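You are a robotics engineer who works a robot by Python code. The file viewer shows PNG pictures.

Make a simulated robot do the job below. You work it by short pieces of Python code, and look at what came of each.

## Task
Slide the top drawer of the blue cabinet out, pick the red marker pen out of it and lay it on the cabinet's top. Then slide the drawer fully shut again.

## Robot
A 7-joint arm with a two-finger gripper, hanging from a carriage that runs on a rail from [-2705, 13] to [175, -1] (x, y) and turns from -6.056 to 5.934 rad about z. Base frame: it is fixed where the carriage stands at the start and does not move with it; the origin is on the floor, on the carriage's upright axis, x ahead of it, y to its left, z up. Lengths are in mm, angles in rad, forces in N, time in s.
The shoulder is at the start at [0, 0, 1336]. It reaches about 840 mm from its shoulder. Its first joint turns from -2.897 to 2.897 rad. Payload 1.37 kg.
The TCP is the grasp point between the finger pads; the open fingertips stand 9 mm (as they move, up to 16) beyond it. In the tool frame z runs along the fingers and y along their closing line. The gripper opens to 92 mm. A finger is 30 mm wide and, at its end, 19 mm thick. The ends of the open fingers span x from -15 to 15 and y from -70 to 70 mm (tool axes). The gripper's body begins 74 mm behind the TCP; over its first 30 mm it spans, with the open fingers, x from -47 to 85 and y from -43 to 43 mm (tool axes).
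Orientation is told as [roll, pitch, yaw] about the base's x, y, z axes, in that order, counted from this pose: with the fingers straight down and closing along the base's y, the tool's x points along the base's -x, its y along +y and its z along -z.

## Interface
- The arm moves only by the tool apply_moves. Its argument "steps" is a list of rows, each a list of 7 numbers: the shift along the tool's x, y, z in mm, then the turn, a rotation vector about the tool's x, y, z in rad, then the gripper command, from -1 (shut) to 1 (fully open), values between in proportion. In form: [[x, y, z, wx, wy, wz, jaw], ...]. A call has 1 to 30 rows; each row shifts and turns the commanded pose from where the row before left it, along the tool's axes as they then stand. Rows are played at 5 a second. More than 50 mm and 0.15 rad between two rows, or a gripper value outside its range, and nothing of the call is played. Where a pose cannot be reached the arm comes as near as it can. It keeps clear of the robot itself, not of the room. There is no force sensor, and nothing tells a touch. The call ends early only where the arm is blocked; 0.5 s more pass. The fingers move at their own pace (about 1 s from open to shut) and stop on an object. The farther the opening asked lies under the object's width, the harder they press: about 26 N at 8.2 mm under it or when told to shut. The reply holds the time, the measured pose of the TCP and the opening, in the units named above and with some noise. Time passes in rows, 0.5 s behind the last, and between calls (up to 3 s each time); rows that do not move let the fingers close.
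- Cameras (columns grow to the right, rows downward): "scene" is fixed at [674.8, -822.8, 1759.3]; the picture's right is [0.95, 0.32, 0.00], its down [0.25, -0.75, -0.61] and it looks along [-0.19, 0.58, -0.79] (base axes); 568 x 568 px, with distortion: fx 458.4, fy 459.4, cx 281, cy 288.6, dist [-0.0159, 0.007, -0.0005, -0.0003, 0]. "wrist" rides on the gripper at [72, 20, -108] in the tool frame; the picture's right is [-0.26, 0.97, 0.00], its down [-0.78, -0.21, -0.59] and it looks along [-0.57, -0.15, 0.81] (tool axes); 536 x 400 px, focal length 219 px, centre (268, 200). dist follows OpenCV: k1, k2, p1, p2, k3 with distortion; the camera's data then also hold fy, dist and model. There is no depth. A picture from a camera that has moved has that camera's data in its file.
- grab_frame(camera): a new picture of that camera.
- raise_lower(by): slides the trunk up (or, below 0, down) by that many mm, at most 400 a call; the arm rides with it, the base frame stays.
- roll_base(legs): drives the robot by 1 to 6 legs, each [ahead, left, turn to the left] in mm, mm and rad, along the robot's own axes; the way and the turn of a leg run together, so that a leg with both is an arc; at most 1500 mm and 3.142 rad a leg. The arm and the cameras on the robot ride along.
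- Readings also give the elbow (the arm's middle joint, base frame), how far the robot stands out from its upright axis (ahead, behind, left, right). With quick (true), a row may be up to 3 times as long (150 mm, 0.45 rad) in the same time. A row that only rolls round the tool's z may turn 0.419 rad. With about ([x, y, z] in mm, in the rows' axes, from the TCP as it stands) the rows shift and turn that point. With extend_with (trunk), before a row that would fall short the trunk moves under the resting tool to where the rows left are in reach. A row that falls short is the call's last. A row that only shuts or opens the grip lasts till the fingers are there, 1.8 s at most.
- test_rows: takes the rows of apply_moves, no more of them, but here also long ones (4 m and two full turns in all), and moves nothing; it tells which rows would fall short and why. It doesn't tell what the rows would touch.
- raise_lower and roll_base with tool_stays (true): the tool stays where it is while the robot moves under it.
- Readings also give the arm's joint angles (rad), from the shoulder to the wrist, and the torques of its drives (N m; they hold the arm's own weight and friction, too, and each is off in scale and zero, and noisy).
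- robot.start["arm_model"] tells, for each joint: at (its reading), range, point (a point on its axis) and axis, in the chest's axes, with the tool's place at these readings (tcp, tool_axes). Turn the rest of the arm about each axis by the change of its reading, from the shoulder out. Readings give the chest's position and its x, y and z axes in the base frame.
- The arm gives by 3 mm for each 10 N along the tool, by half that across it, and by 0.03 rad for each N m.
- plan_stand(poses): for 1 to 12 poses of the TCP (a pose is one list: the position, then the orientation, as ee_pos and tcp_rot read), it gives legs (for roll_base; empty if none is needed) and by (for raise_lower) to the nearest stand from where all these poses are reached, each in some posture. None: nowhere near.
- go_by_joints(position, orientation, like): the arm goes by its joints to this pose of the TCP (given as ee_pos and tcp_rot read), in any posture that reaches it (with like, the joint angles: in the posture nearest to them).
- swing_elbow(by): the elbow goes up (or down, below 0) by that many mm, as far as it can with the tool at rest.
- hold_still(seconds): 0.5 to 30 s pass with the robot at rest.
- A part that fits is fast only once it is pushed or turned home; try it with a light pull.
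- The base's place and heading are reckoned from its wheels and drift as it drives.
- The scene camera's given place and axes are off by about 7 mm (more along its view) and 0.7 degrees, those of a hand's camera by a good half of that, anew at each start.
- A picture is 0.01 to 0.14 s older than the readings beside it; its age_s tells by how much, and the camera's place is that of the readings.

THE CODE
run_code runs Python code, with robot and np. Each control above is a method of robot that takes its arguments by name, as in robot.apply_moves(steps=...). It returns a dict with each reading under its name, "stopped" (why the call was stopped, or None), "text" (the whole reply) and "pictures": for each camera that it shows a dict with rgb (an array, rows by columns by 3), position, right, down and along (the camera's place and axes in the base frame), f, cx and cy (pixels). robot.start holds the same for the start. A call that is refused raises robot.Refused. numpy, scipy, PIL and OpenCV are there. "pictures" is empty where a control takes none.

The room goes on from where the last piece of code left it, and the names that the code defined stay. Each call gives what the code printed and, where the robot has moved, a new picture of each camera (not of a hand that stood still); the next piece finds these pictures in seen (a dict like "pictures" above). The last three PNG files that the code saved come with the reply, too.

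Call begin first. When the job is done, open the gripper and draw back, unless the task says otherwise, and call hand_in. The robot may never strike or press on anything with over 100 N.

Request:
begin()

```text
The code runs in /workdir/runs/start0.
time_s: 0.0
ee_pos: [335.3, 145.9, 1009.0]
tcp_rot: [0.0, 0.001, 0.0]
grip_width: 91.7
joint angles: [-0.574, -0.454, 1.45, 1.012, 0.0, -2.011, 0.574]
joint torques: [0.65, 10.49, 12.88, 5.34, -0.97, -0.09, -0.05]
elbow: [71.7, 43.8, 1139.9]
trunk travel left (down, up): [-375.0, 285.0]
robot x, y, heading: [2.1, 0.9, 0.001]
stands out: [382.0, 140.0, 245.0, 130.0]
chest position: [-0.2, -1.1, 1336.7]
chest axes: [[1.0, 0.0, 0.0], [0.0, 1.0, 0.0], [0.0, 0.0, 1.0]]
at 0 s; pictures: scene, wrist
```

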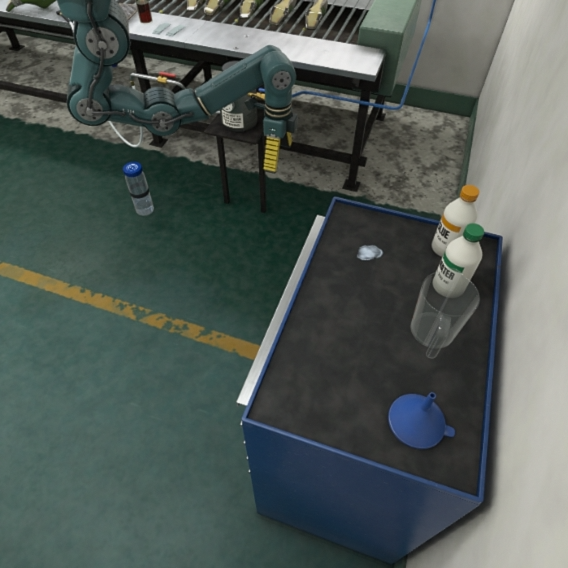

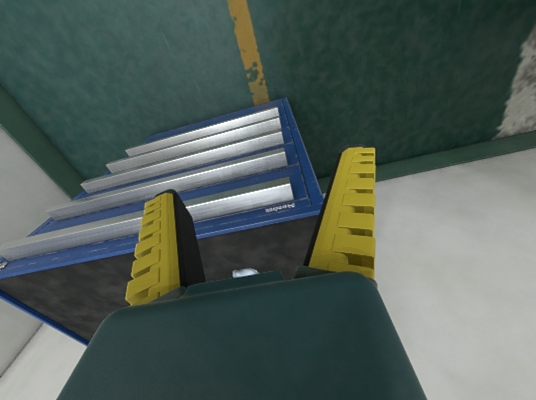

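```python
import numpy as np, cv2
from PIL import Image
s=robot.start
for k,v in s.items():
    if k!='pictures': print(k, v)
for n,p in s['pictures'].items():
    print(n,{k:v for k,v in p.items() if k!='rgb'})
    Image.fromarray(p['rgb']).resize((p['rgb'].shape[1]*2,p['rgb'].shape[0]*2),Image.LANCZOS).save(n+'.png')
```

```text
stopped None
text time_s: 0.0
ee_pos: [335.3, 145.9, 1009.0]
tcp_rot: [0.0, 0.001, 0.0]
grip_width: 91.7
joint angles: [-0.574, -0.454, 1.45, 1.012, 0.0, -2.011, 0.574]
joint torques: [0.65, 10.49, 12.88, 5.34, -0.97, -0.09, -0.05]
elbow: [71.7, 43.8, 1139.9]
trunk travel left (down, up): [-375.0, 285.0]
robot x, y, heading: [2.1, 0.9, 0.001]
stands out: [382.0, 140.0, 245.0, 130.0]
chest position: [-0.2, -1.1, 1336.7]
chest axes: [[1.0, 0.0, 0.0], [0.0, 1.0, 0.0], [0.0, 0.0, 1.0]]
time_s 0.0
ee_pos [335.3, 145.9, 1009.0]
tcp_rot [0.0, 0.001, 0.0]
grip_width 91.7
joint angles [-0.574, -0.454, 1.45, 1.012, 0.0, -2.011, 0.574]
joint torques [0.65, 10.49, 12.88, 5.34, -0.97, -0.09, -0.05]
elbow [71.7, 43.8, 1139.9]
trunk travel left (down, up) [-375.0, 285.0]
robot x, y, heading [2.1, 0.9, 0.001]
stands out [382.0, 140.0, 245.0, 130.0]
chest position [-0.2, -1.1, 1336.7]
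chest axes [[1.0, 0.0, 0.0], [0.0, 1.0, 0.0], [0.0, 0.0, 1.0]]
arm_model {'at': [-0.57421, -0.45326, 1.45037, 1.01299, 0.0, -2.00992, 0.57404], 'range': [[-2.86234, 2.86234], [-1.15192, 2.16421], [-0.45379, 1.65806], [0.03491, 2.56563], [-2.86234, 2.86234], [-2.00713, 2.00713], [-3.00197, 3.00197]], 'point': [[0.0, 0.0, 98.3], [0.0, 0.0, 0.0], [-57.3, -37.1, -140.1], [68.6, 44.4, -195.3], [151.9, 98.3, -187.4], [335.2, 144.9, -103.2], [335.2, 144.9, -173.2]], 'axis': [[0.0, 0.0, -1.0], [0.5431, -0.8397, 0.0], [0.5431, -0.8397, 0.0], [0.5431, -0.8397, 0.0], [0.76, 0.4916, 0.4251], [0.5431, -0.8397, 0.0], [0.0, -0.0001, -1.0]], 'slides': [False, False, False, False, False, False, False], 'tcp': [335.2, 144.9, -326.2], 'tool_axes': [[-1.0, 0.0, 0.0], [0.0, 1.0, -0.0001], [0.0, -0.0001, -1.0]]}
scene {'position': array([ 674.8, -822.8, 1759.3]), 'right': array([0.949 , 0.3153, 0.    ]), 'down': array([ 0.2489, -0.7494, -0.6136]), 'along': array([-0.1934,  0.5823, -0.7896]), 'f': 458.4, 'cx': 281.0, 'cy': 288.6, 'fy': 459.4, 'dist': array([-0.0159,  0.007 , -0.0005, -0.0003,  0.    ]), 'model': 'radial', 'age_s': 0.1}
wrist {'position': array([ 262.6,  164.2, 1117.2]), 'right': array([ 2.631e-01,  9.648e-01, -4.000e-04]), 'down': array([ 0.78  , -0.2124,  0.5886]), 'along': array([ 0.5678, -0.1551, -0.8084]), 'f': 219.0, 'cx': 268.0, 'cy': 200.0, 'age_s': 0.081}
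at 0 s; pictures: scene.png, wrist.png
```

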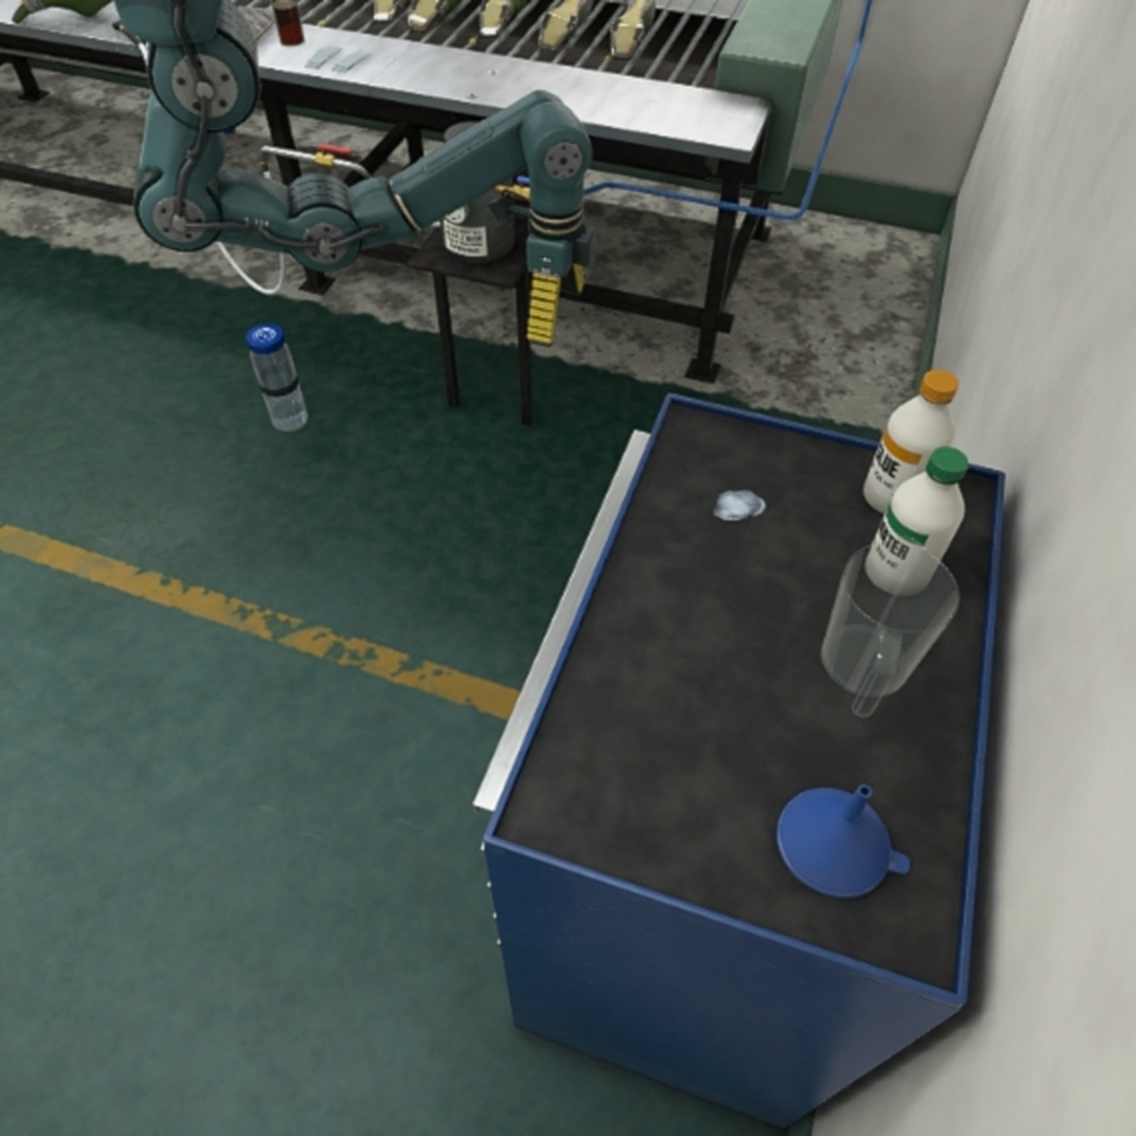

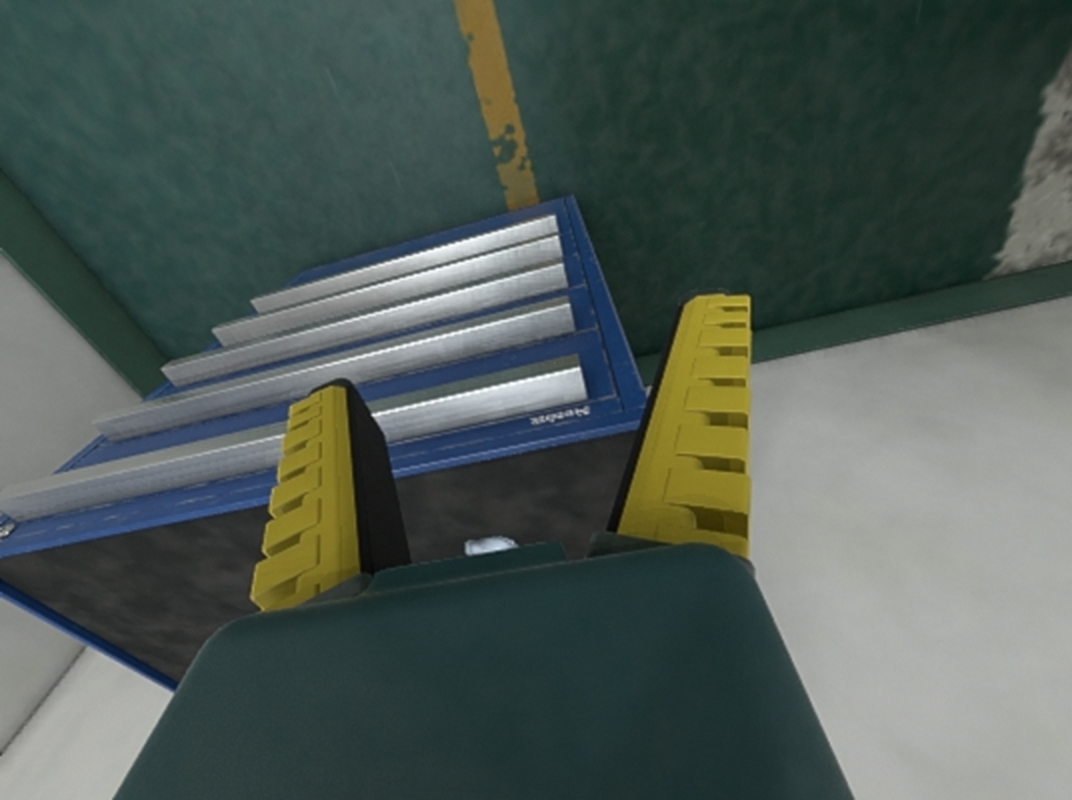

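```python
from scipy.spatial.transform import Rotation as Rot
def ray(p,u,v):
    if 'dist' in p:
        K=np.array([[p['f'],0,p['cx']],[0,p.get('fy',p['f']),p['cy']],[0,0,1]])
        xy=cv2.undistortPoints(np.array([[[u,v]]],float),K,np.array(p['dist'],float))[0,0]
    else: xy=np.array([(u-p['cx'])/p['f'],(v-p['cy'])/p['f']])
    d=xy[0]*np.array(p['right'])+xy[1]*np.array(p['down'])+np.array(p['along'])
    return np.array(p['position'],float), d/np.linalg.norm(d)
def onplane(p,u,v,ax,val):
    o,d=ray(p,u,v); return o+d*(val-o[ax])/d[ax]
def tri(obs):
    A=np.zeros((3,3));b=np.zeros(3);rs=[]
    for p,u,v in obs:
        o,d=ray(p,u,v);M=np.eye(3)-np.outer(d,d);A+=M;b+=M@o;rs.append((o,M))
    X=np.linalg.solve(A,b)
    return X.round(1),[round(float(np.linalg.norm(M@(X-o))),1) for o,M in rs]
def proj(p,X):
    d=np.array(X,float)-p['position'];c=np.array([d@p['right'],d@p['down'],d@p['along']])
    x,y=c[0]/c[2],c[1]/c[2]
    if 'dist' in p:
        k1,k2,p1,p2,k3=p['dist'];r2=x*x+y*y;f=1+k1*r2+k2*r2*r2+k3*r2**3
        x,y=x*f+2*p1*x*y+p2*(r2+2*x*x),y*f+p1*(r2+2*y*y)+2*p2*x*y
    return np.array([p['cx']+p['f']*x,p['cy']+p.get('fy',p['f'])*y])
def crop(p,box,sc,name,grid=10):
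    x0,y0,x1,y1=box
    im=cv2.resize(p['rgb'][y0:y1,x0:x1],None,fx=sc,fy=sc,interpolation=cv2.INTER_CUBIC)
    im=np.ascontiguousarray(im)
    for x in range((x0//grid+1)*grid,x1,grid):
        X=int((x-x0+0.5)*sc);cv2.line(im,(X,0),(X,6),(255,255,0),1)
        if x%(grid*2)==0: cv2.putText(im,str(x),(X-12,18),0,0.4,(255,255,0),1)
    for y in range((y0//grid+1)*grid,y1,grid):
        Y=int((y-y0+0.5)*sc);cv2.line(im,(0,Y),(6,Y),(255,255,0),1)
        if y%(grid*2)==0: cv2.putText(im,str(y),(8,Y+4),0,0.4,(255,255,0),1)
    Image.fromarray(im).save(name)
S0=s['pictures']['scene'];W0=s['pictures']['wrist']
print('handle +y end outer top',tri([(S0,317.3,215.2),(W0,290.5,184)]))
print('handle +y end inner top',tri([(S0,325,217),(W0,293,199)]))
print('corner top +y',tri([(S0,333.5,198.5),(W0,323,212)]))
for z in (700,750,800,850,900):
    print(z,[onplane(S0,u/2,v/2,2,z).round() for u,v in [(667,397),(1005,472),(964,1001),(486,838)]])
print(onplane(S0,515/2,1023/2,2,0),onplane(S0,790/2,1128/2,2,0), onplane(W0,572/2,196/2,2,0), onplane(W0,298/2,275/2,2,0))
crop(W0,(220,80,360,240),6,'a.png')
crop(S0,(220,180,360,480),4,'b.png')
```

```text
handle +y end outer top (array([456.1, 154.3, 822.7]), [7.6, 7.6])
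handle +y end inner top (array([481.7, 151.6, 826.3]), [5.9, 5.9])
corner top +y (array([492.5, 193.8, 862.6]), [7.4, 7.4])
700 [array([464., 389., 700.]), array([1026.,  387.,  700.]), array([1011., -455.,  700.]), array([ 454., -446.,  700.])]
750 [array([474., 332., 750.]), array([1009.,  330.,  750.]), array([ 995., -472.,  750.]), array([ 464., -464.,  750.])]
800 [array([483., 275., 800.]), array([993., 273., 800.]), array([ 979., -489.,  800.]), array([ 474., -481.,  800.])]
850 [array([493., 217., 850.]), array([976., 216., 850.]), array([ 963., -507.,  850.]), array([ 485., -499.,  850.])]
900 [array([503., 160., 900.]), array([960., 159., 900.]), array([ 947., -524.,  900.]), array([ 495., -517.,  900.])]
[ 4.79392566e+02 -4.97968508e+02 -2.27373675e-13] [ 969.69617049 -505.78457091    0.        ] [495.96966139 188.06426735   0.        ] [ 494.05346471 -543.93180553    0.        ]
at 0 s; pictures: a.png, b.png
```

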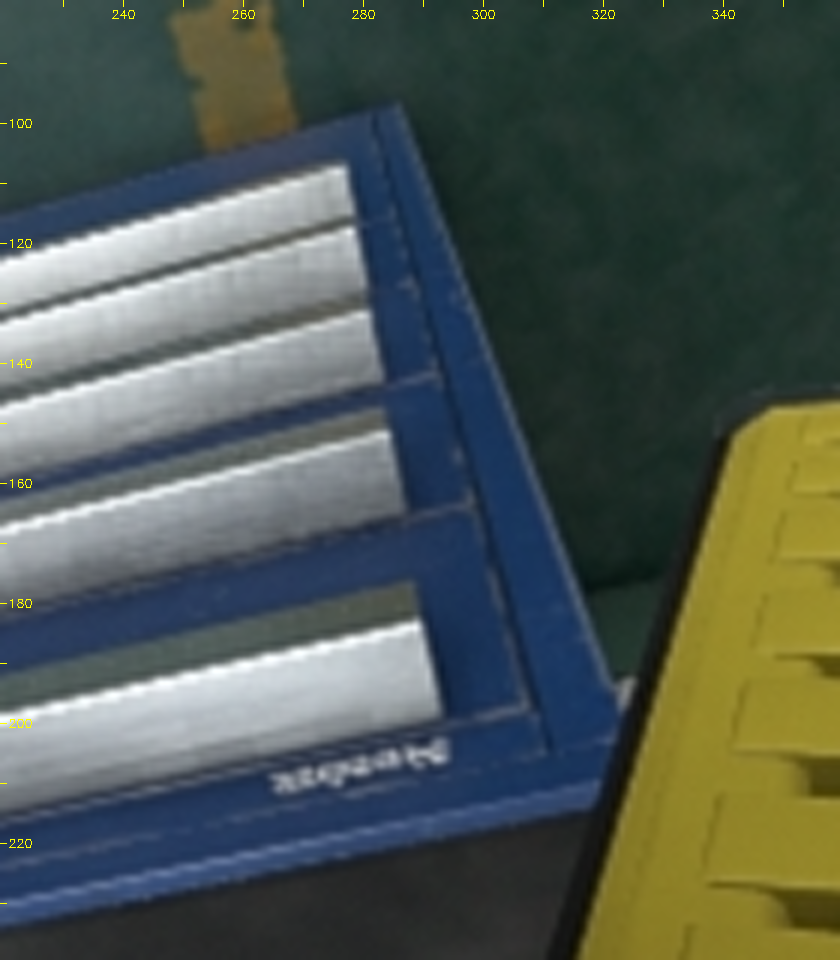

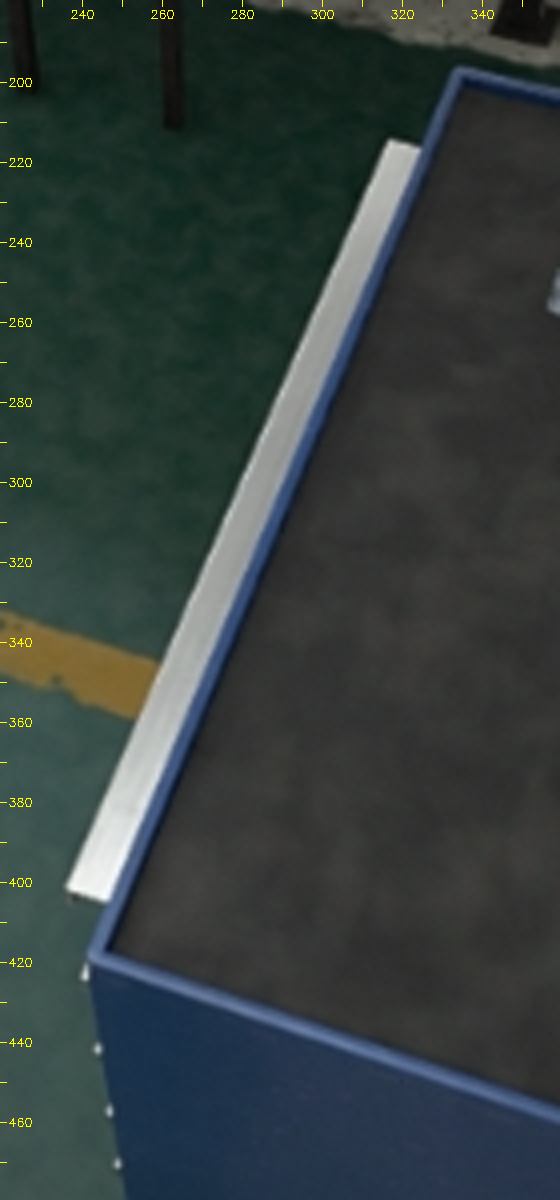

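```python
R0=np.diag([-1.,1,-1])
def RofE(e): return Rot.from_euler('xyz',e).as_matrix()@R0
def EofR(R): return Rot.from_matrix(R@R0.T).as_euler('xyz')
def axesR(x,z):
    z=np.array(z,float);z/=np.linalg.norm(z);x=np.array(x,float);x-=z*(x@z);x/=np.linalg.norm(x)
    return np.c_[x,np.cross(z,x),z]
st={'r':s,'jaw':1.0}
def show(r):
    st['r']=r
    print('t',r['time_s'],'pos',r['ee_pos'],'rot',r['tcp_rot'],'grip',r['grip_width'],'stop',r['stopped'])
    print('  q',r['joint angles'],'tau',r['joint torques'],'elbow',r['elbow'],'base',r['robot x, y, heading'],'chest',r['chest position'])
    return r
def cur(): return np.array(st['r']['ee_pos'],float),RofE(st['r']['tcp_rot'])
def rows_to(p0,Ra,p1,Rb,jaw,step=30,rstep=0.12):
    rv=Rot.from_matrix(Ra.T@Rb).as_rotvec()
    n=max(1,int(np.ceil(max(np.linalg.norm(p1-p0)/step,np.linalg.norm(rv)/rstep))))
    rows=[];R=Ra.copy()
    for i in range(n):
        d=R.T@((p1-p0)/n);rows.append([*d,*(rv/n),jaw]);R=R@Rot.from_rotvec(rv/n).as_matrix()
    return [[float(x) for x in r] for r in rows]
def move(p=None,R=None,jaw=None,step=30,rstep=0.12,test=False,**kw):
    p0,Ra=cur();p=p0 if p is None else np.array(p,float);R=Ra if R is None else R
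    if jaw is None: jaw=st['jaw']
    rows=rows_to(p0,Ra,p,R,jaw,step,rstep)
    if test: 
        r=robot.test_rows(steps=rows[:30]);print(r['text']);return r
    st['jaw']=jaw
    for i in range(0,len(rows),30):
        r=robot.apply_moves(steps=rows[i:i+30],**kw)
        if r['stopped']: break
    show(r)
    if r['stopped']: print(r['text'])
    return r
RH=axesR([0,1,0],[1,0,0]); RH2=axesR([0,-1,0],[1,0,0])
print(EofR(RH),EofR(RH2))
for R in (RH,RH2):
    e=list(EofR(R))
    print(robot.plan_stand(poses=[[470,-150,812]+e,[380,-150,812]+e,[200,-150,812]+e,[380,190,812]+e])['text'])
```

```text
[ 1.57079633  0.         -1.57079633] [-1.57079633  0.          1.57079633]
legs: []
by: -200.0
legs: []
by: -200.0
at 0 s; pictures: scene, wrist
```

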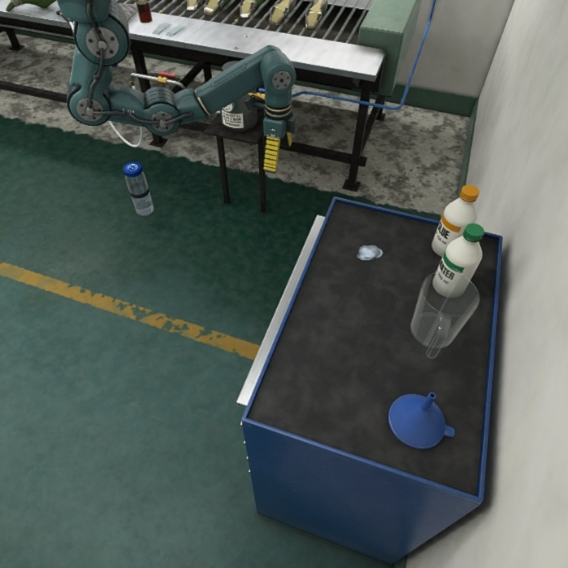

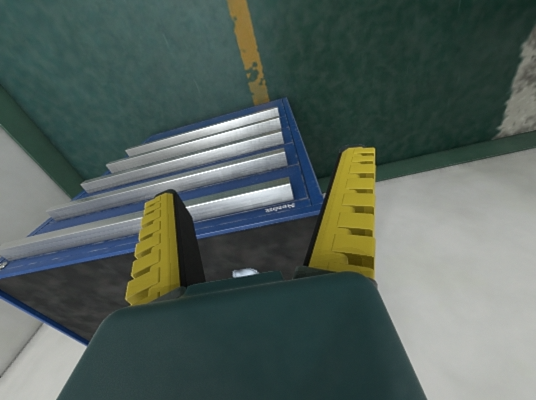

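```python
from scipy.optimize import least_squares
am=s['arm_model'];Q0=np.array(am['at']);RNG=np.array(am['range']);PT=np.array(am['point']);AX=np.array(am['axis']);AX/=np.linalg.norm(AX,axis=1)[:,None]
def fk(q,chest=(0,0,1336.7)):
    R=np.eye(3);t=np.zeros(3);pts=[]
    for i in range(7):
        pts.append(R@PT[i]+t+chest)
        Ri=Rot.from_rotvec(AX[i]*(q[i]-Q0[i])).as_matrix()
        t=t+R@(PT[i]-Ri@PT[i]);R=R@Ri
    return R@np.array(am['tcp'])+t+chest,R@np.array(am['tool_axes']).T,np.array(pts)
def ik(p,R,chest,q0,w=0.02):
    mid=RNG.mean(1);half=(RNG[:,1]-RNG[:,0])/2
    def f(q):
        pp,RR,_=fk(q,chest)
        return np.r_[(pp-p)/10,Rot.from_matrix(RR@R.T).as_rotvec()*30,w*((q-mid)/half)**3,w*(q-q0)*0.5]
    r=least_squares(f,np.clip(q0,RNG[:,0]+1e-3,RNG[:,1]-1e-3),bounds=(RNG[:,0],RNG[:,1]))
    return r.x,np.linalg.norm(r.fun[:6])
np.set_printoptions(precision=2,suppress=True,linewidth=160)
print(fk(Q0)[2])
for chest in [(0,0,1136),(-200,0,1136),(-200,0,1236),(-250,0,1036)]:
    print(chest);q=Q0.copy()
    for p in [(350,190,812),(380,-150,812),(470,-150,812),(300,-150,812),(170,-150,812)]:
        q,e=ik(np.array(p),RH,np.array(chest),q);print(p,q,round(e,3),fk(q,np.array(chest))[2][3])
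```

```text
[[   0.     0.  1435. ]
 [   0.     0.  1336.7]
 [ -57.3  -37.1 1196.6]
 [  68.6   44.4 1141.4]
 [ 151.9   98.3 1149.3]
 [ 335.2  144.9 1233.5]
 [ 335.2  144.9 1163.5]]
(0, 0, 1136)
(350, 190, 812) [-0.99 -0.18 -0.22  1.99 -1.45 -1.    3.  ] 4.052 [-31.63 -48.52 825.7 ]
(380, -150, 812) [ 0.71 -0.41  0.11  1.71 -1.39  0.73  2.9 ] 0.0 [-56.34  48.78 833.65]
(470, -150, 812) [ 0.48 -0.39  0.54  1.24 -1.23  0.51  2.76] 0.0 [ -1.8    0.96 843.2 ]
(300, -150, 812) [ 1.05 -0.73  0.41  1.64 -1.43  1.06  2.85] 0.0 [-60.   103.62 860.73]
(170, -150, 812) [ 1.95 -0.67  0.24  1.76 -1.67  1.94  2.88] 0.0 [ 47.65 120.64 857.49]
(-200, 0, 1136)
(350, 190, 812) [-0.53  0.26 -0.22  1.51 -1.43 -0.52  3.  ] 3.377 [-130.35   41.26  830.9 ]
(380, -150, 812) [ 0.33  0.14  0.13  1.14 -1.13  0.37  2.67] 0.0 [-109.29  -31.14  840.27]
(470, -150, 812) [ 0.23  0.48  0.1   0.71 -0.7   0.35  2.24] 0.0 [-16.74 -42.06 887.6 ]
(300, -150, 812) [ 0.4  -0.47  0.91  0.87 -1.02  0.47  2.54] 0.0 [-174.4   -10.68  870.63]
(170, -150, 812) [ 0.7  -0.82  0.84  1.26 -1.24  0.75  2.71] 0.0 [-258.03   49.25  874.52]
(-200, 0, 1236)
(350, 190, 812) [-0.59 -0.01  0.66  0.65  1.19  0.64  0.46] 0.0 [-99.22  66.88 977.08]
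(380, -150, 812) [ 0.26  0.17  0.37  0.49 -0.48  0.59  1.98] 0.0 [-67.63 -35.04 967.02]
(470, -150, 812) [ 0.19  0.84 -0.22  0.28 -0.29  0.66  1.8 ] 2.134 [  31.7   -44.55 1026.31]
(300, -150, 812) [ 0.35  0.9  -0.45  0.03 -0.4   1.23  1.75] 5.902 [   6.57  -75.45 1012.54]
(170, -150, 812) [ 0.63  0.7  -0.45  0.03 -0.67  1.55  1.74] 10.277 [ -61.59 -100.92  973.41]
(-250, 0, 1036)
(350, 190, 812) [-0.49  0.24  0.2   1.24 -1.38 -0.5   2.93] 0.0 [-131.26   63.86  758.2 ]
(380, -150, 812) [ 0.23  0.27  0.15  1.55  0.54 -0.47  1.08] 0.0 [-116.7   -31.69  757.8 ]
(470, -150, 812) [ 0.2   0.6   0.12  1.1   0.71 -0.32  0.89] 0.0 [-37.88 -43.95 812.92]
(300, -150, 812) [ 0.29 -0.05  0.32  1.78  0.58 -0.55  1.07] 0.0 [-186.52  -18.84  739.05]
(170, -150, 812) [ 0.49 -0.51  0.45  2.13  0.83 -0.68  0.86] 0.0 [-293.75   23.15  742.3 ]
at 0 s; pictures: none, as the robot has not moved
```

```python
show(robot.roll_base(legs=[[-250,0,0]]))
show(robot.raise_lower(by=-280))
ch=np.array(st['r']['chest position'])
q,e=ik(np.array([300,170,812.]),RH,ch,np.array([-0.4,0,0.3,1.7,-0.8,-0.6,2.3]));print(q,e)
q,e=ik(np.array([300,170,812.]),RH2,ch,np.array([-0.4,0,0.3,1.7,-0.8,-0.6,-0.8]));print(q,e)
```

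```text
t 2.0 pos [85.2, 145.2, 1010.1] rot [0.0, 0.001, 0.0] grip 91.7 stop None
  q [-0.574, -0.454, 1.45, 1.012, 0.0, -2.011, 0.574] tau [0.76, 10.65, 12.65, 5.28, -0.9, -0.16, -0.1] elbow [-181.5, 45.3, 1144.4] base [-248.6, -1.8, -0.0] chest [-248.7, 0.5, 1335.5]
t 6.2 pos [85.3, 145.4, 731.5] rot [0.0, 0.001, 0.0] grip 91.7 stop None
  q [-0.574, -0.443, 1.429, 1.031, 0.0, -2.018, 0.574] tau [0.81, 10.34, 12.54, 5.12, -0.94, 0.02, -0.05] elbow [-182.8, 42.7, 860.4] base [-254.2, -1.1, -0.001] chest [-249.6, -0.0, 1057.1]
[-0.51  0.13  0.05  1.51 -1.37 -0.52  2.91] 6.340550036899235e-05
[-0.51  0.08  0.14  1.45 -1.39 -0.52 -0.21] 1.7671365458650603e-05
at 6 s; pictures: scene, wrist
```

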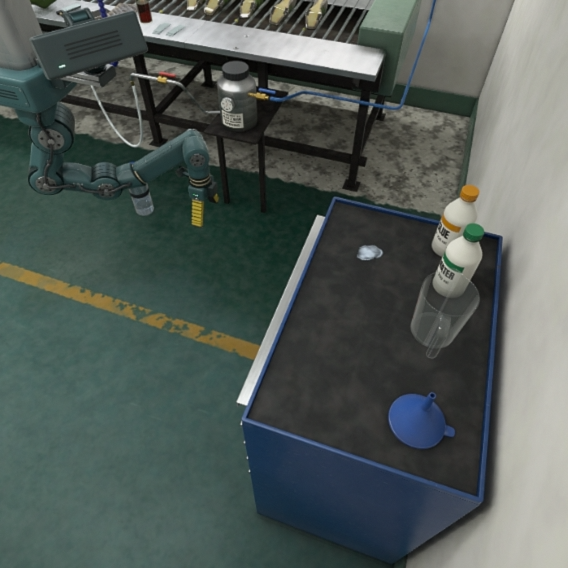

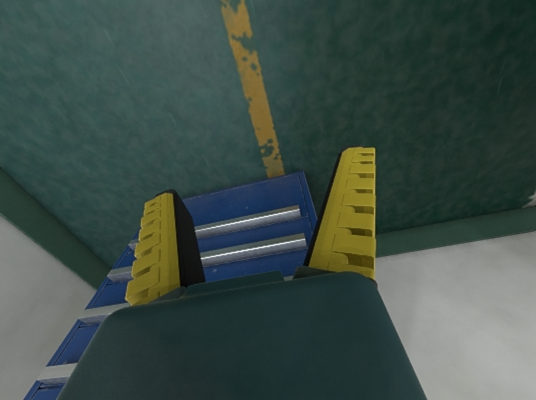

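```python
W1=seen['wrist']
move([270,150,812],RH,test=True)
move([270,150,812],RH2,test=True)
```

```text
every row is in reach
every row is in reach
at 6 s; pictures: scene, wrist
```

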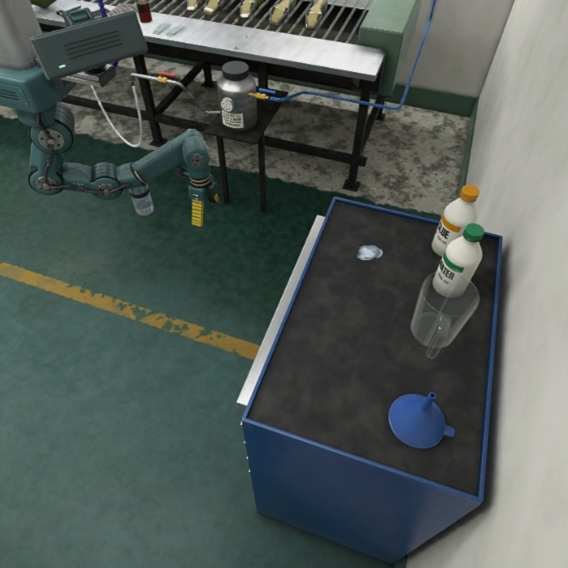

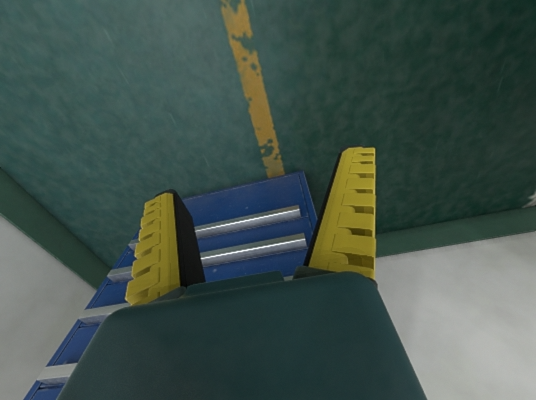

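```python
r=move([270,150,812],RH)
```

```text
t 10.4 pos [267.6, 148.9, 810.2] rot [1.569, 0.004, -1.575] grip 91.7 stop None
  q [-0.497, -0.182, 0.424, 1.414, -1.41, -0.506, 2.962] tau [0.87, 10.52, 11.42, 6.94, -0.78, 0.24, -0.14] elbow [-214.9, 20.7, 763.6] base [-254.3, -1.0, -0.001] chest [-249.7, 0.1, 1057.0]
at 10 s; pictures: scene, wrist
```

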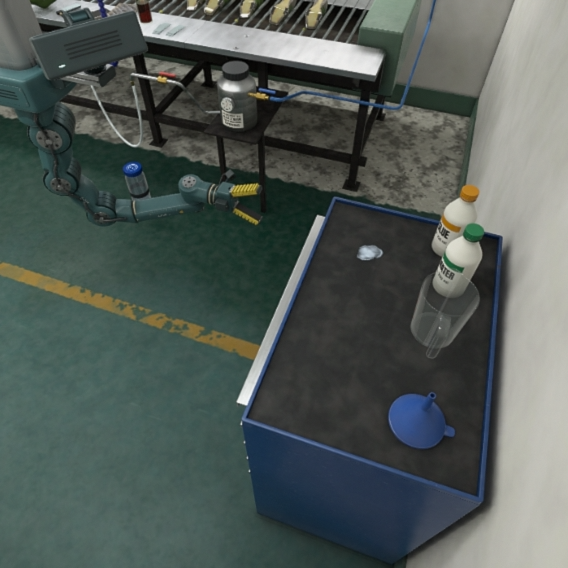

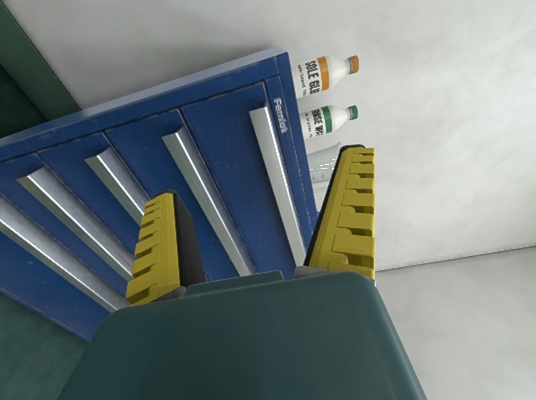

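```python
W2=seen['wrist']
r=move([410,185,795],RH)
W3=r['pictures']['wrist']
crop(W3,(200,40,380,220),5,'a.png')
crop(W2,(200,40,380,220),5,'b.png')
```

```text
t 11.5 pos [340.8, 169.5, 803.2] rot [1.569, 0.001, -1.572] grip 91.7 stop None
  q [-0.447, 0.192, 0.155, 1.281, -1.45, -0.452, 3.011] tau [0.76, 14.47, 12.22, 7.16, -0.7, 0.19, -0.05] elbow [-144.2, 53.1, 762.9] base [-254.2, -1.1, -0.001] chest [-250.2, 0.9, 1049.5]
Traceback (most recent call last):
  File "code8", line 4, in <module>
    W3=r['pictures']['wrist']
       ~~~~~~~~~~~~~^^^^^^^^^
KeyError: 'wrist'
at 12 s; pictures: scene, wrist
```

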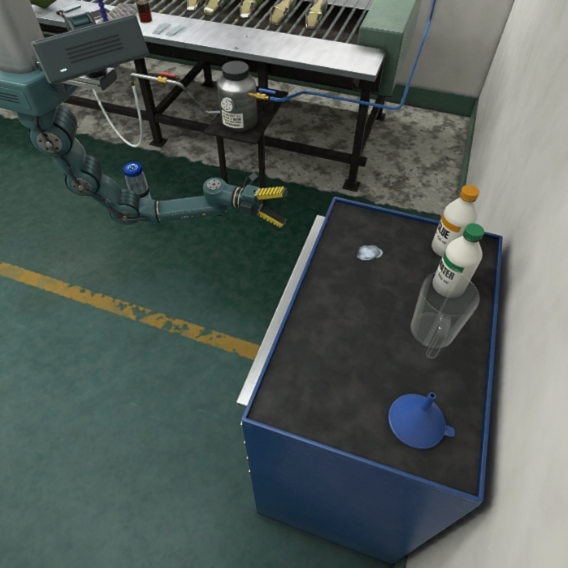

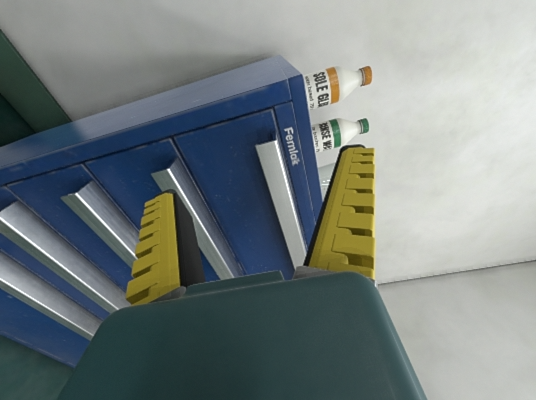

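```python
print(st['r']['text'])
W3=seen['wrist']
crop(W3,(140,80,340,240),6,'a.png')
crop(W2,(140,40,340,200),6,'b.png')
```

```text
time_s: 11.5
ee_pos: [340.8, 169.5, 803.2]
tcp_rot: [1.569, 0.001, -1.572]
grip_width: 91.7
joint angles: [-0.447, 0.192, 0.155, 1.281, -1.45, -0.452, 3.011]
joint torques: [0.76, 14.47, 12.22, 7.16, -0.7, 0.19, -0.05]
elbow: [-144.2, 53.1, 762.9]
out of reach, approached as far as the arm can: row 3 (row 3: joint 7 at its end (1 is at the shoulder); short by 14.0 mm and 0.0 rad)
joints allow a turn about the tool's z of: [0.0, -5.934]
trunk travel left (down, up): [-95.0, 565.0]
robot x, y, heading: [-254.2, -1.1, -0.001]
stands out: [604.0, 94.0, 267.0, 130.0]
chest position: [-250.2, 0.9, 1049.5]
chest axes: [[1.0, 0.0, 0.0], [0.0, 1.0, 0.0], [0.0, 0.0, 1.0]]
at 12 s; pictures: a.png, b.png
```

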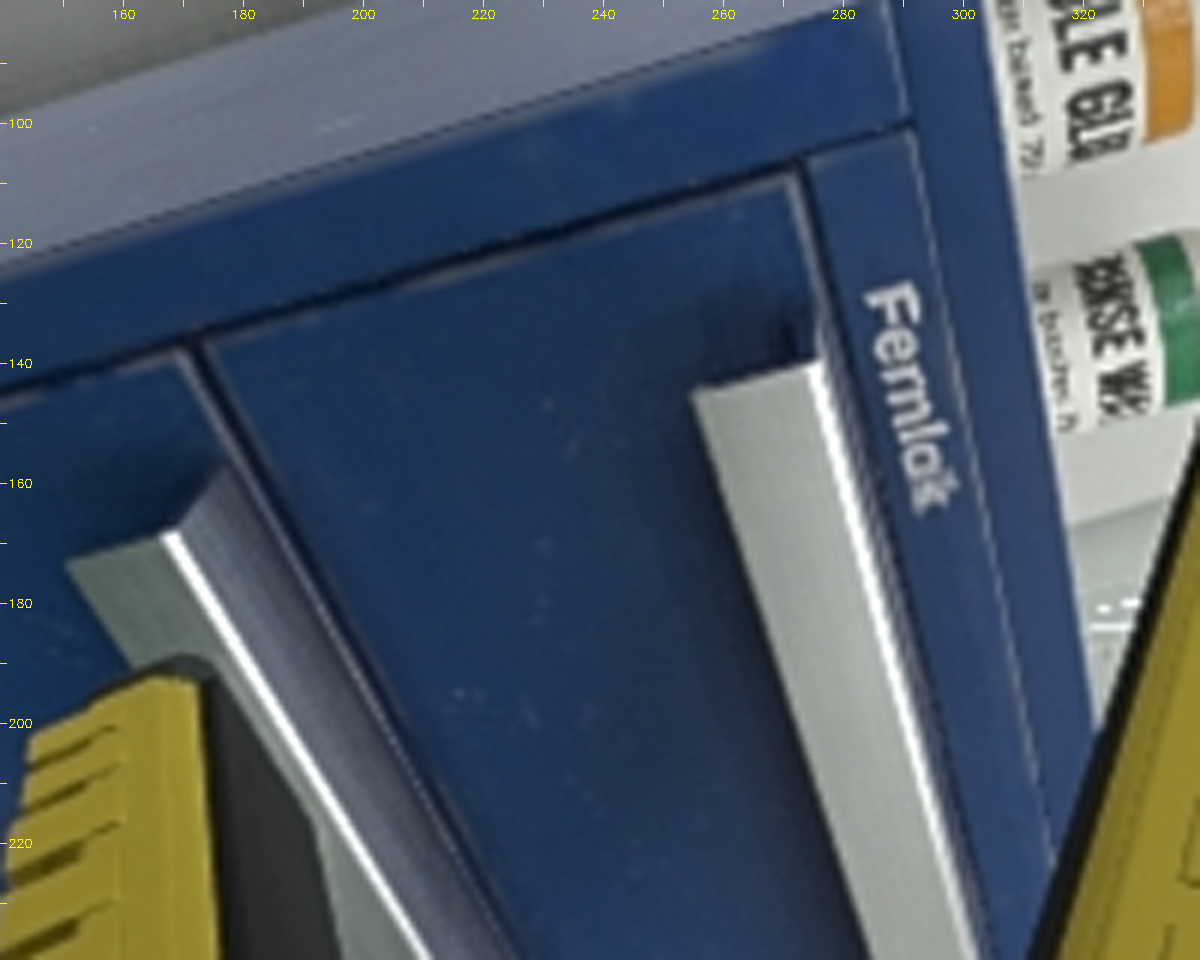

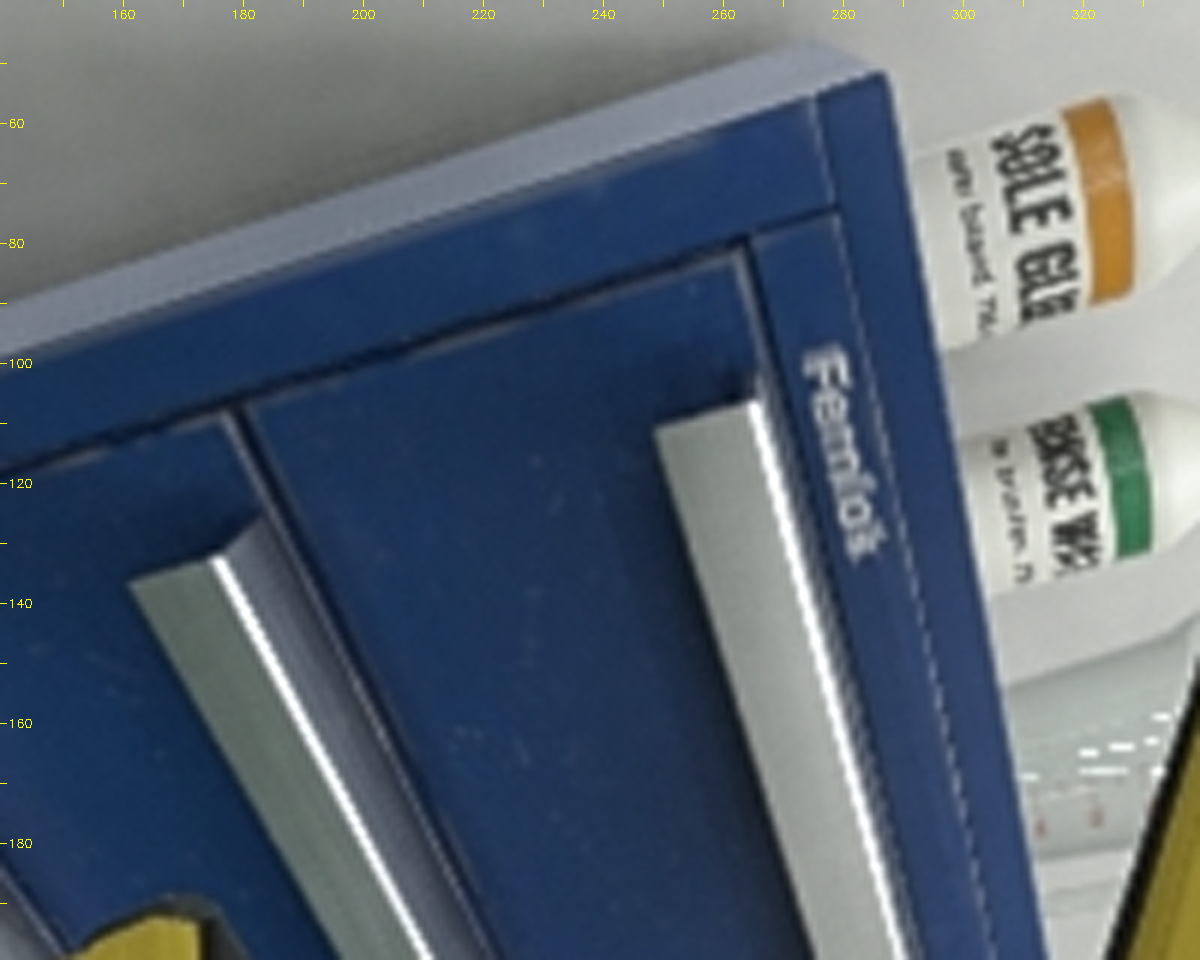

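```python
print('lip top',tri([(W0,289.5,183),(W2,265.3,106),(W3,276,139.7)]))
print('lip bot',tri([(W0,288.3,176),(W2,248.3,110.8),(W3,254.7,144.3)]))
print('plate root',tri([(W0,293,199),(W2,266.5,101),(W3,276.5,131.5)]))
print('drawer corner top',tri([(W0,307,197.5),(W2,263,81),(W3,272,107.5)]))
print('drawer corner bot',tri([(W0,298,164),(W2,180,107),(W3,173.5,137)]))
print('2nd lip top',tri([(W0,284,151),(W2,175.5,132.5),(W3,168,168.5)]))
print('2nd lip bot',tri([(W0,283.3,147.3),(W2,161,136.5),(W3,150.5,173)]))
print('2nd root',tri([(W0,287,165.5),(W2,183,125),(W3,177,157)]))
print('cab top corner',tri([(W2,287,51.5),(W3,301.5,74.5),(S0,333.5,197)]))
```

```text
lip top (array([457.2, 153.2, 808.4]), [5.1, 2.9, 2.3])
lip bot (array([457.4, 153.4, 785.2]), [5.7, 2.8, 2.9])
plate root (array([489.5, 151.7, 809.5]), [4.4, 3.2, 1.3])
drawer corner top (array([491.7, 176.9, 811.1]), [5.7, 2.9, 2.8])
drawer corner bot (array([490.1, 176.1, 688. ]), [6.4, 3.7, 2.7])
2nd lip top (array([456.6, 152.5, 680.2]), [6.0, 3.4, 2.7])
2nd lip bot (array([458. , 152.2, 656.8]), [6.2, 3.7, 2.5])
2nd root (array([492.5, 151.4, 678.2]), [5.9, 3.9, 2.0])
cab top corner (array([493.8, 206. , 853.1]), [4.5, 4.9, 9.4])
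at 12 s; pictures: none, as the robot has not moved
```

```python
def snap(cam='wrist'):
    r=robot.grab_frame(camera=cam); return r['pictures'][cam]
move([320,90,800],RH)
p0,Ra=cur()
r=robot.apply_moves(steps=[[0,0,0,0,0,-np.pi/10,1]]*10);show(r)
move([360,60,797],RH2)
W4=snap()
crop(W4,(140,40,340,200),6,'a.png')
```

```text
t 12.7 pos [320.2, 87.4, 801.1] rot [1.571, -0.002, -1.564] grip 91.7 stop None
  q [-0.297, -0.002, 0.241, 1.433, -1.25, -0.307, 2.801] tau [0.29, 13.02, 10.73, 6.75, -0.82, 0.3, 0.0] elbow [-181.8, 20.3, 749.7] base [-254.2, -1.1, -0.001] chest [-250.0, 0.9, 1049.5]
t 15.3 pos [321.7, 88.0, 802.4] rot [-1.574, 0.005, 1.574] grip 91.7 stop None
  q [-0.187, -0.278, 0.817, 0.965, -1.929, -0.195, 0.356] tau [0.59, 11.85, 12.91, 6.97, 0.1, -0.48, -0.04] elbow [-186.1, 10.7, 799.1] base [-254.2, -1.1, -0.001] chest [-250.4, 1.0, 1064.7]
t 16.2 pos [358.5, 59.9, 797.6] rot [-1.571, -0.004, 1.575] grip 91.7 stop None
  q [-0.084, -0.065, 0.579, 1.018, -2.025, -0.087, 0.459] tau [0.32, 13.36, 12.96, 6.68, 0.32, -0.75, -0.12] elbow [-153.9, 9.5, 789.9] base [-254.2, -1.1, -0.001] chest [-250.5, 0.9, 1064.7]
at 16 s; pictures: scene, wrist, a.png
```

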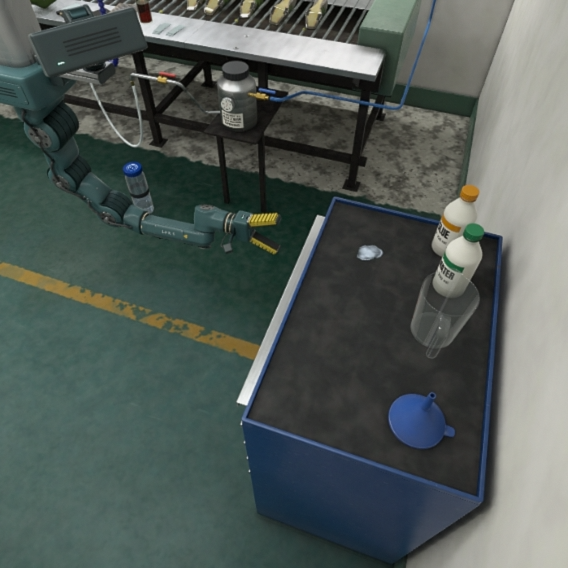

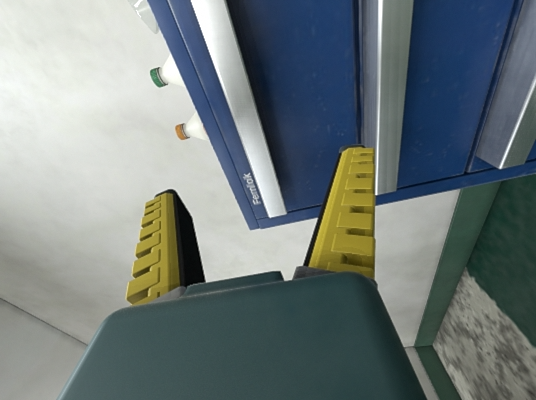

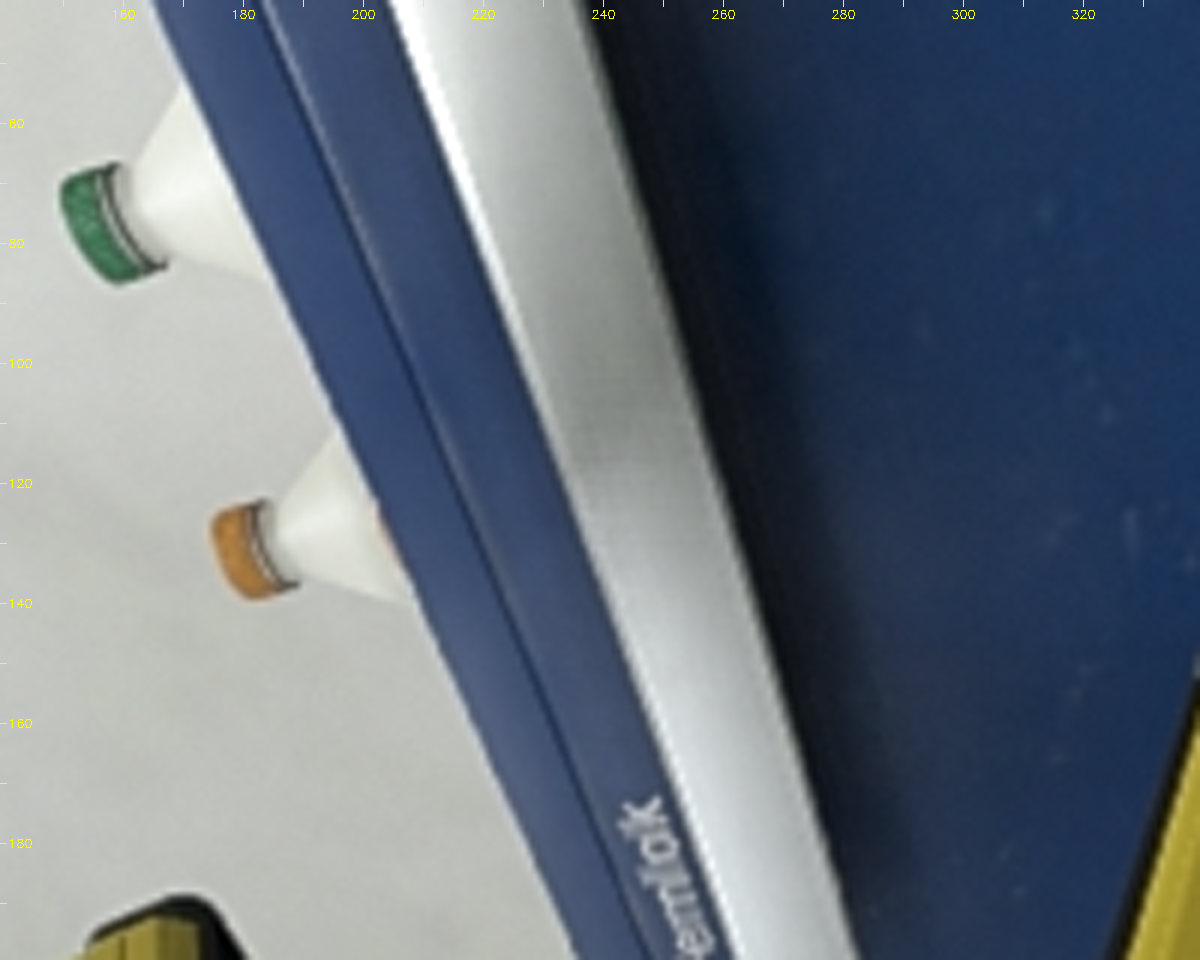

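```python
crop(W4,(230,140,430,250),6,'a.png')
crop(W1,(230,150,330,280),6,'b.png')
```

```text
at 16 s; pictures: a.png, b.png
```

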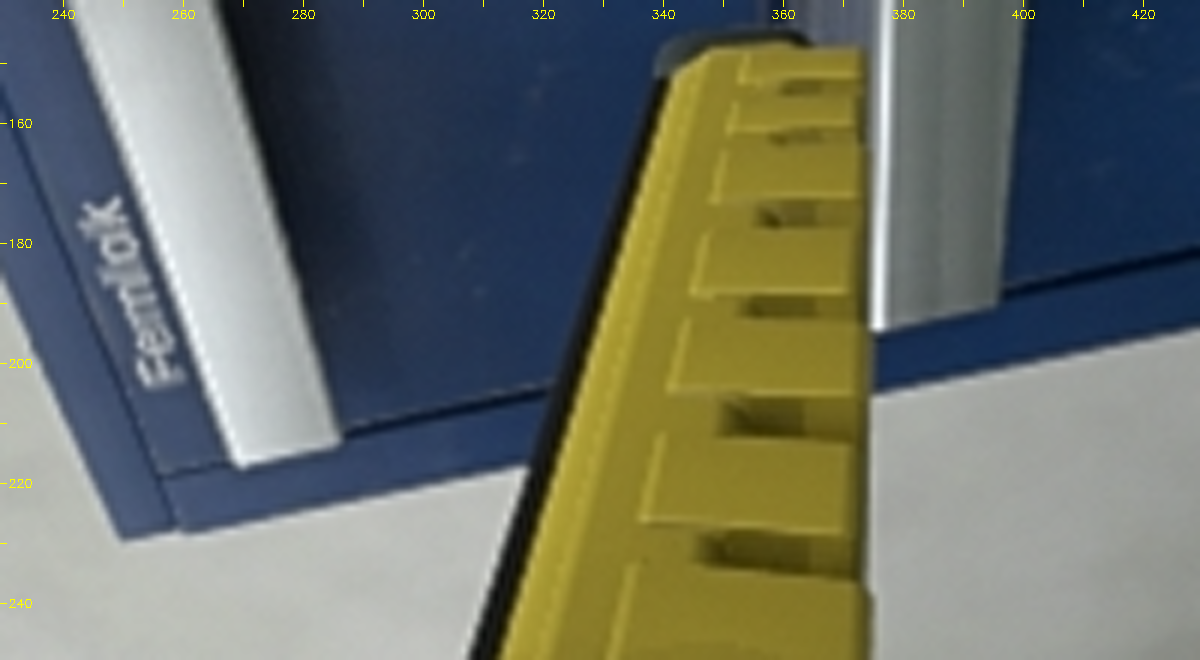

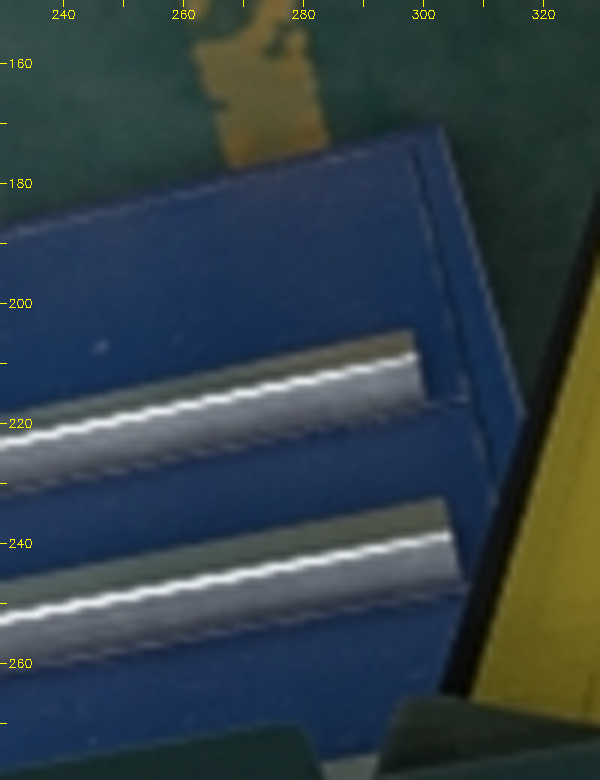

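```python
def adj(p,d):
    B=np.c_[p['right'],p['down'],p['along']];q=dict(p)
    q['position']=p['position']+B@d[:3];B2=B@Rot.from_rotvec(d[3:]).as_matrix()
    q['right'],q['down'],q['along']=B2.T;return q
OBS={
'liptop':[(W0,289.5,183),(W2,265.3,106),(W3,276,139.7),(W4,269,217.5),(S0,316.5,214.3)],
'lipbot':[(W0,288.3,176),(W2,248.3,110.8),(W3,254.7,144.3),(W4,286.5,213.3)],
'root':[(W0,293,199),(W2,266.5,101),(W3,276.5,131.5)],
'dtop':[(W0,307,197.5),(W2,263,81),(W3,272,107.5)],
'dbot':[(W0,298,164),(W2,180,107),(W3,173.5,137)],
'l2top':[(W0,284,151),(W2,175.5,132.5),(W3,168,168.5),(W4,375.5,194.7)],
'l2bot':[(W0,283.3,147.3),(W2,161,136.5),(W3,150.5,173),(W4,396,190)],
'cab':[(W2,287,51.5),(W4,249.5,229.7),(S0,333.3,196.5)],
'seam':[(W0,310.5,205),(W2,279,74.5),(W3,291.5,100),(W4,256.3,219)],
'floorc':[(W0,286,96.5),(W1,302.7,170.5)],
}
def BA(OBS):
    names=list(OBS);X0=np.array([tri(OBS[n])[0] for n in names])
    pics=[]
    for n in names:
        for p,u,v in OBS[n]:
            if 'dist' not in p and not any(p is k for k in pics): pics.append(p)
    def f(x):
        dw,ds=x[:6],x[6:12];X=x[12:12+3*len(names)].reshape(-1,3);dp=x[12+3*len(names):].reshape(-1,6);res=[]
        for i,n in enumerate(names):
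            for p,u,v in OBS[n]:
                if 'dist' in p: q=adj(p,ds)
                else: q=adj(p,dw+dp[[p is k for k in pics].index(True)])
                res+=list((proj(q,X[i])-[u,v])/0.6)
        return np.r_[res,dw[:3]/3,dw[3:]/0.006,ds[:3]/6,ds[3:]/0.01,(dp[:,:3]/1.2).ravel(),(dp[:,3:]/0.003).ravel()]
    r=least_squares(f,np.r_[np.zeros(12),X0.ravel(),np.zeros(6*len(pics))],x_scale='jac')
    C=np.linalg.inv(r.jac.T@r.jac);sd=np.sqrt(np.diag(C))
    print('cost',r.cost,'dw',r.x[:3],r.x[3:6]*57.3,'ds',r.x[6:9],r.x[9:12]*57.3)
    for i,n in enumerate(names): print(n,r.x[12+3*i:15+3*i],sd[12+3*i:15+3*i])
    return r.x[:6],r.x[6:12]
DW,DS=BA(OBS)
Sa=adj(S0,DS)
print(onplane(Sa,236.3,401.5,2,808),onplane(Sa,316.5,214.3,2,808))
print([onplane(Sa,u/2,v/2,2,853).round() for u,v in [(667,393),(1005,472),(964,1001),(484,838)]])
```

```text
cost 7.520694561530187 dw [ 5.43 -0.65 -0.77] [0.04 0.45 0.09] ds [-1.31  1.22  0.16] [-0.27 -0.28 -0.03]
liptop [451.24 156.81 817.02] [1.53 1.01 0.98]
lipbot [451.93 157.02 794.62] [1.58 1.   1.  ]
root [482.31 155.16 818.42] [1.94 1.11 1.09]
dtop [485.32 179.93 819.93] [1.96 1.19 1.11]
dbot [483.39 179.3  700.36] [2.63 1.23 1.98]
l2top [450.91 156.26 692.72] [1.74 1.06 1.71]
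l2bot [451.62 156.22 670.51] [1.78 1.1  1.94]
cab [487.26 202.71 857.95] [2.01 1.38 1.25]
seam [484.29 182.07 841.94] [1.68 1.17 1.08]
floorc [492.4  203.53  -0.58] [ 7.9   3.79 17.82]
[ 444.   -459.81  808.  ] [449.3  166.77 808.  ]
[array([487., 208., 853.]), array([967., 199., 853.]), array([ 958., -514.,  853.]), array([ 480., -509.,  853.])]
at 16 s; pictures: none, as the robot has not moved
```

```python
yaw=-0.005
Rz=Rot.from_rotvec([0,0,yaw]).as_matrix()
RG=Rz@RH2
move([390,-150,806],RG,test=True)
move([390,-150,806],RG)
def overlay(p,segs,name,sc=2):
    im=np.ascontiguousarray(cv2.resize(p['rgb'],None,fx=sc,fy=sc,interpolation=cv2.INTER_CUBIC))
    for a,b in segs:
        for t in np.linspace(0,1,25):
            X=np.array(a)*(1-t)+np.array(b)*t
            if (X-p['position'])@p['along']>20:
                uv=(proj(p,X)+0.5)*sc
                if np.all(np.abs(uv)<5000): cv2.circle(im,(int(round(uv[0])),int(round(uv[1]))),1,(255,0,0),-1)
    Image.fromarray(im).save(name)
W5=snap()
segs=[((451.2,157,817),(448.2,-465,817)),((451.5,157,794.6),(448.5,-465,794.6)),((451,157,692.7),(448,-465,692.7)),((483,157,692.7),(480,-465,692.7))]
overlay(adj(W5,DW),segs,'a.png')
```

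```text
every row is in reach
t 18.2 pos [391.0, -148.3, 805.0] rot [-1.567, 0.0, 1.561] grip 91.7 stop None
  q [0.335, 0.449, -0.117, 1.218, -1.522, 0.326, -0.052] tau [0.57, 16.75, 12.19, 7.08, 0.26, -0.1, -0.05] elbow [-105.6, -47.8, 787.5] base [-254.2, -1.1, -0.001] chest [-250.4, 1.2, 1064.7]
at 18 s; pictures: scene, wrist, a.png
```

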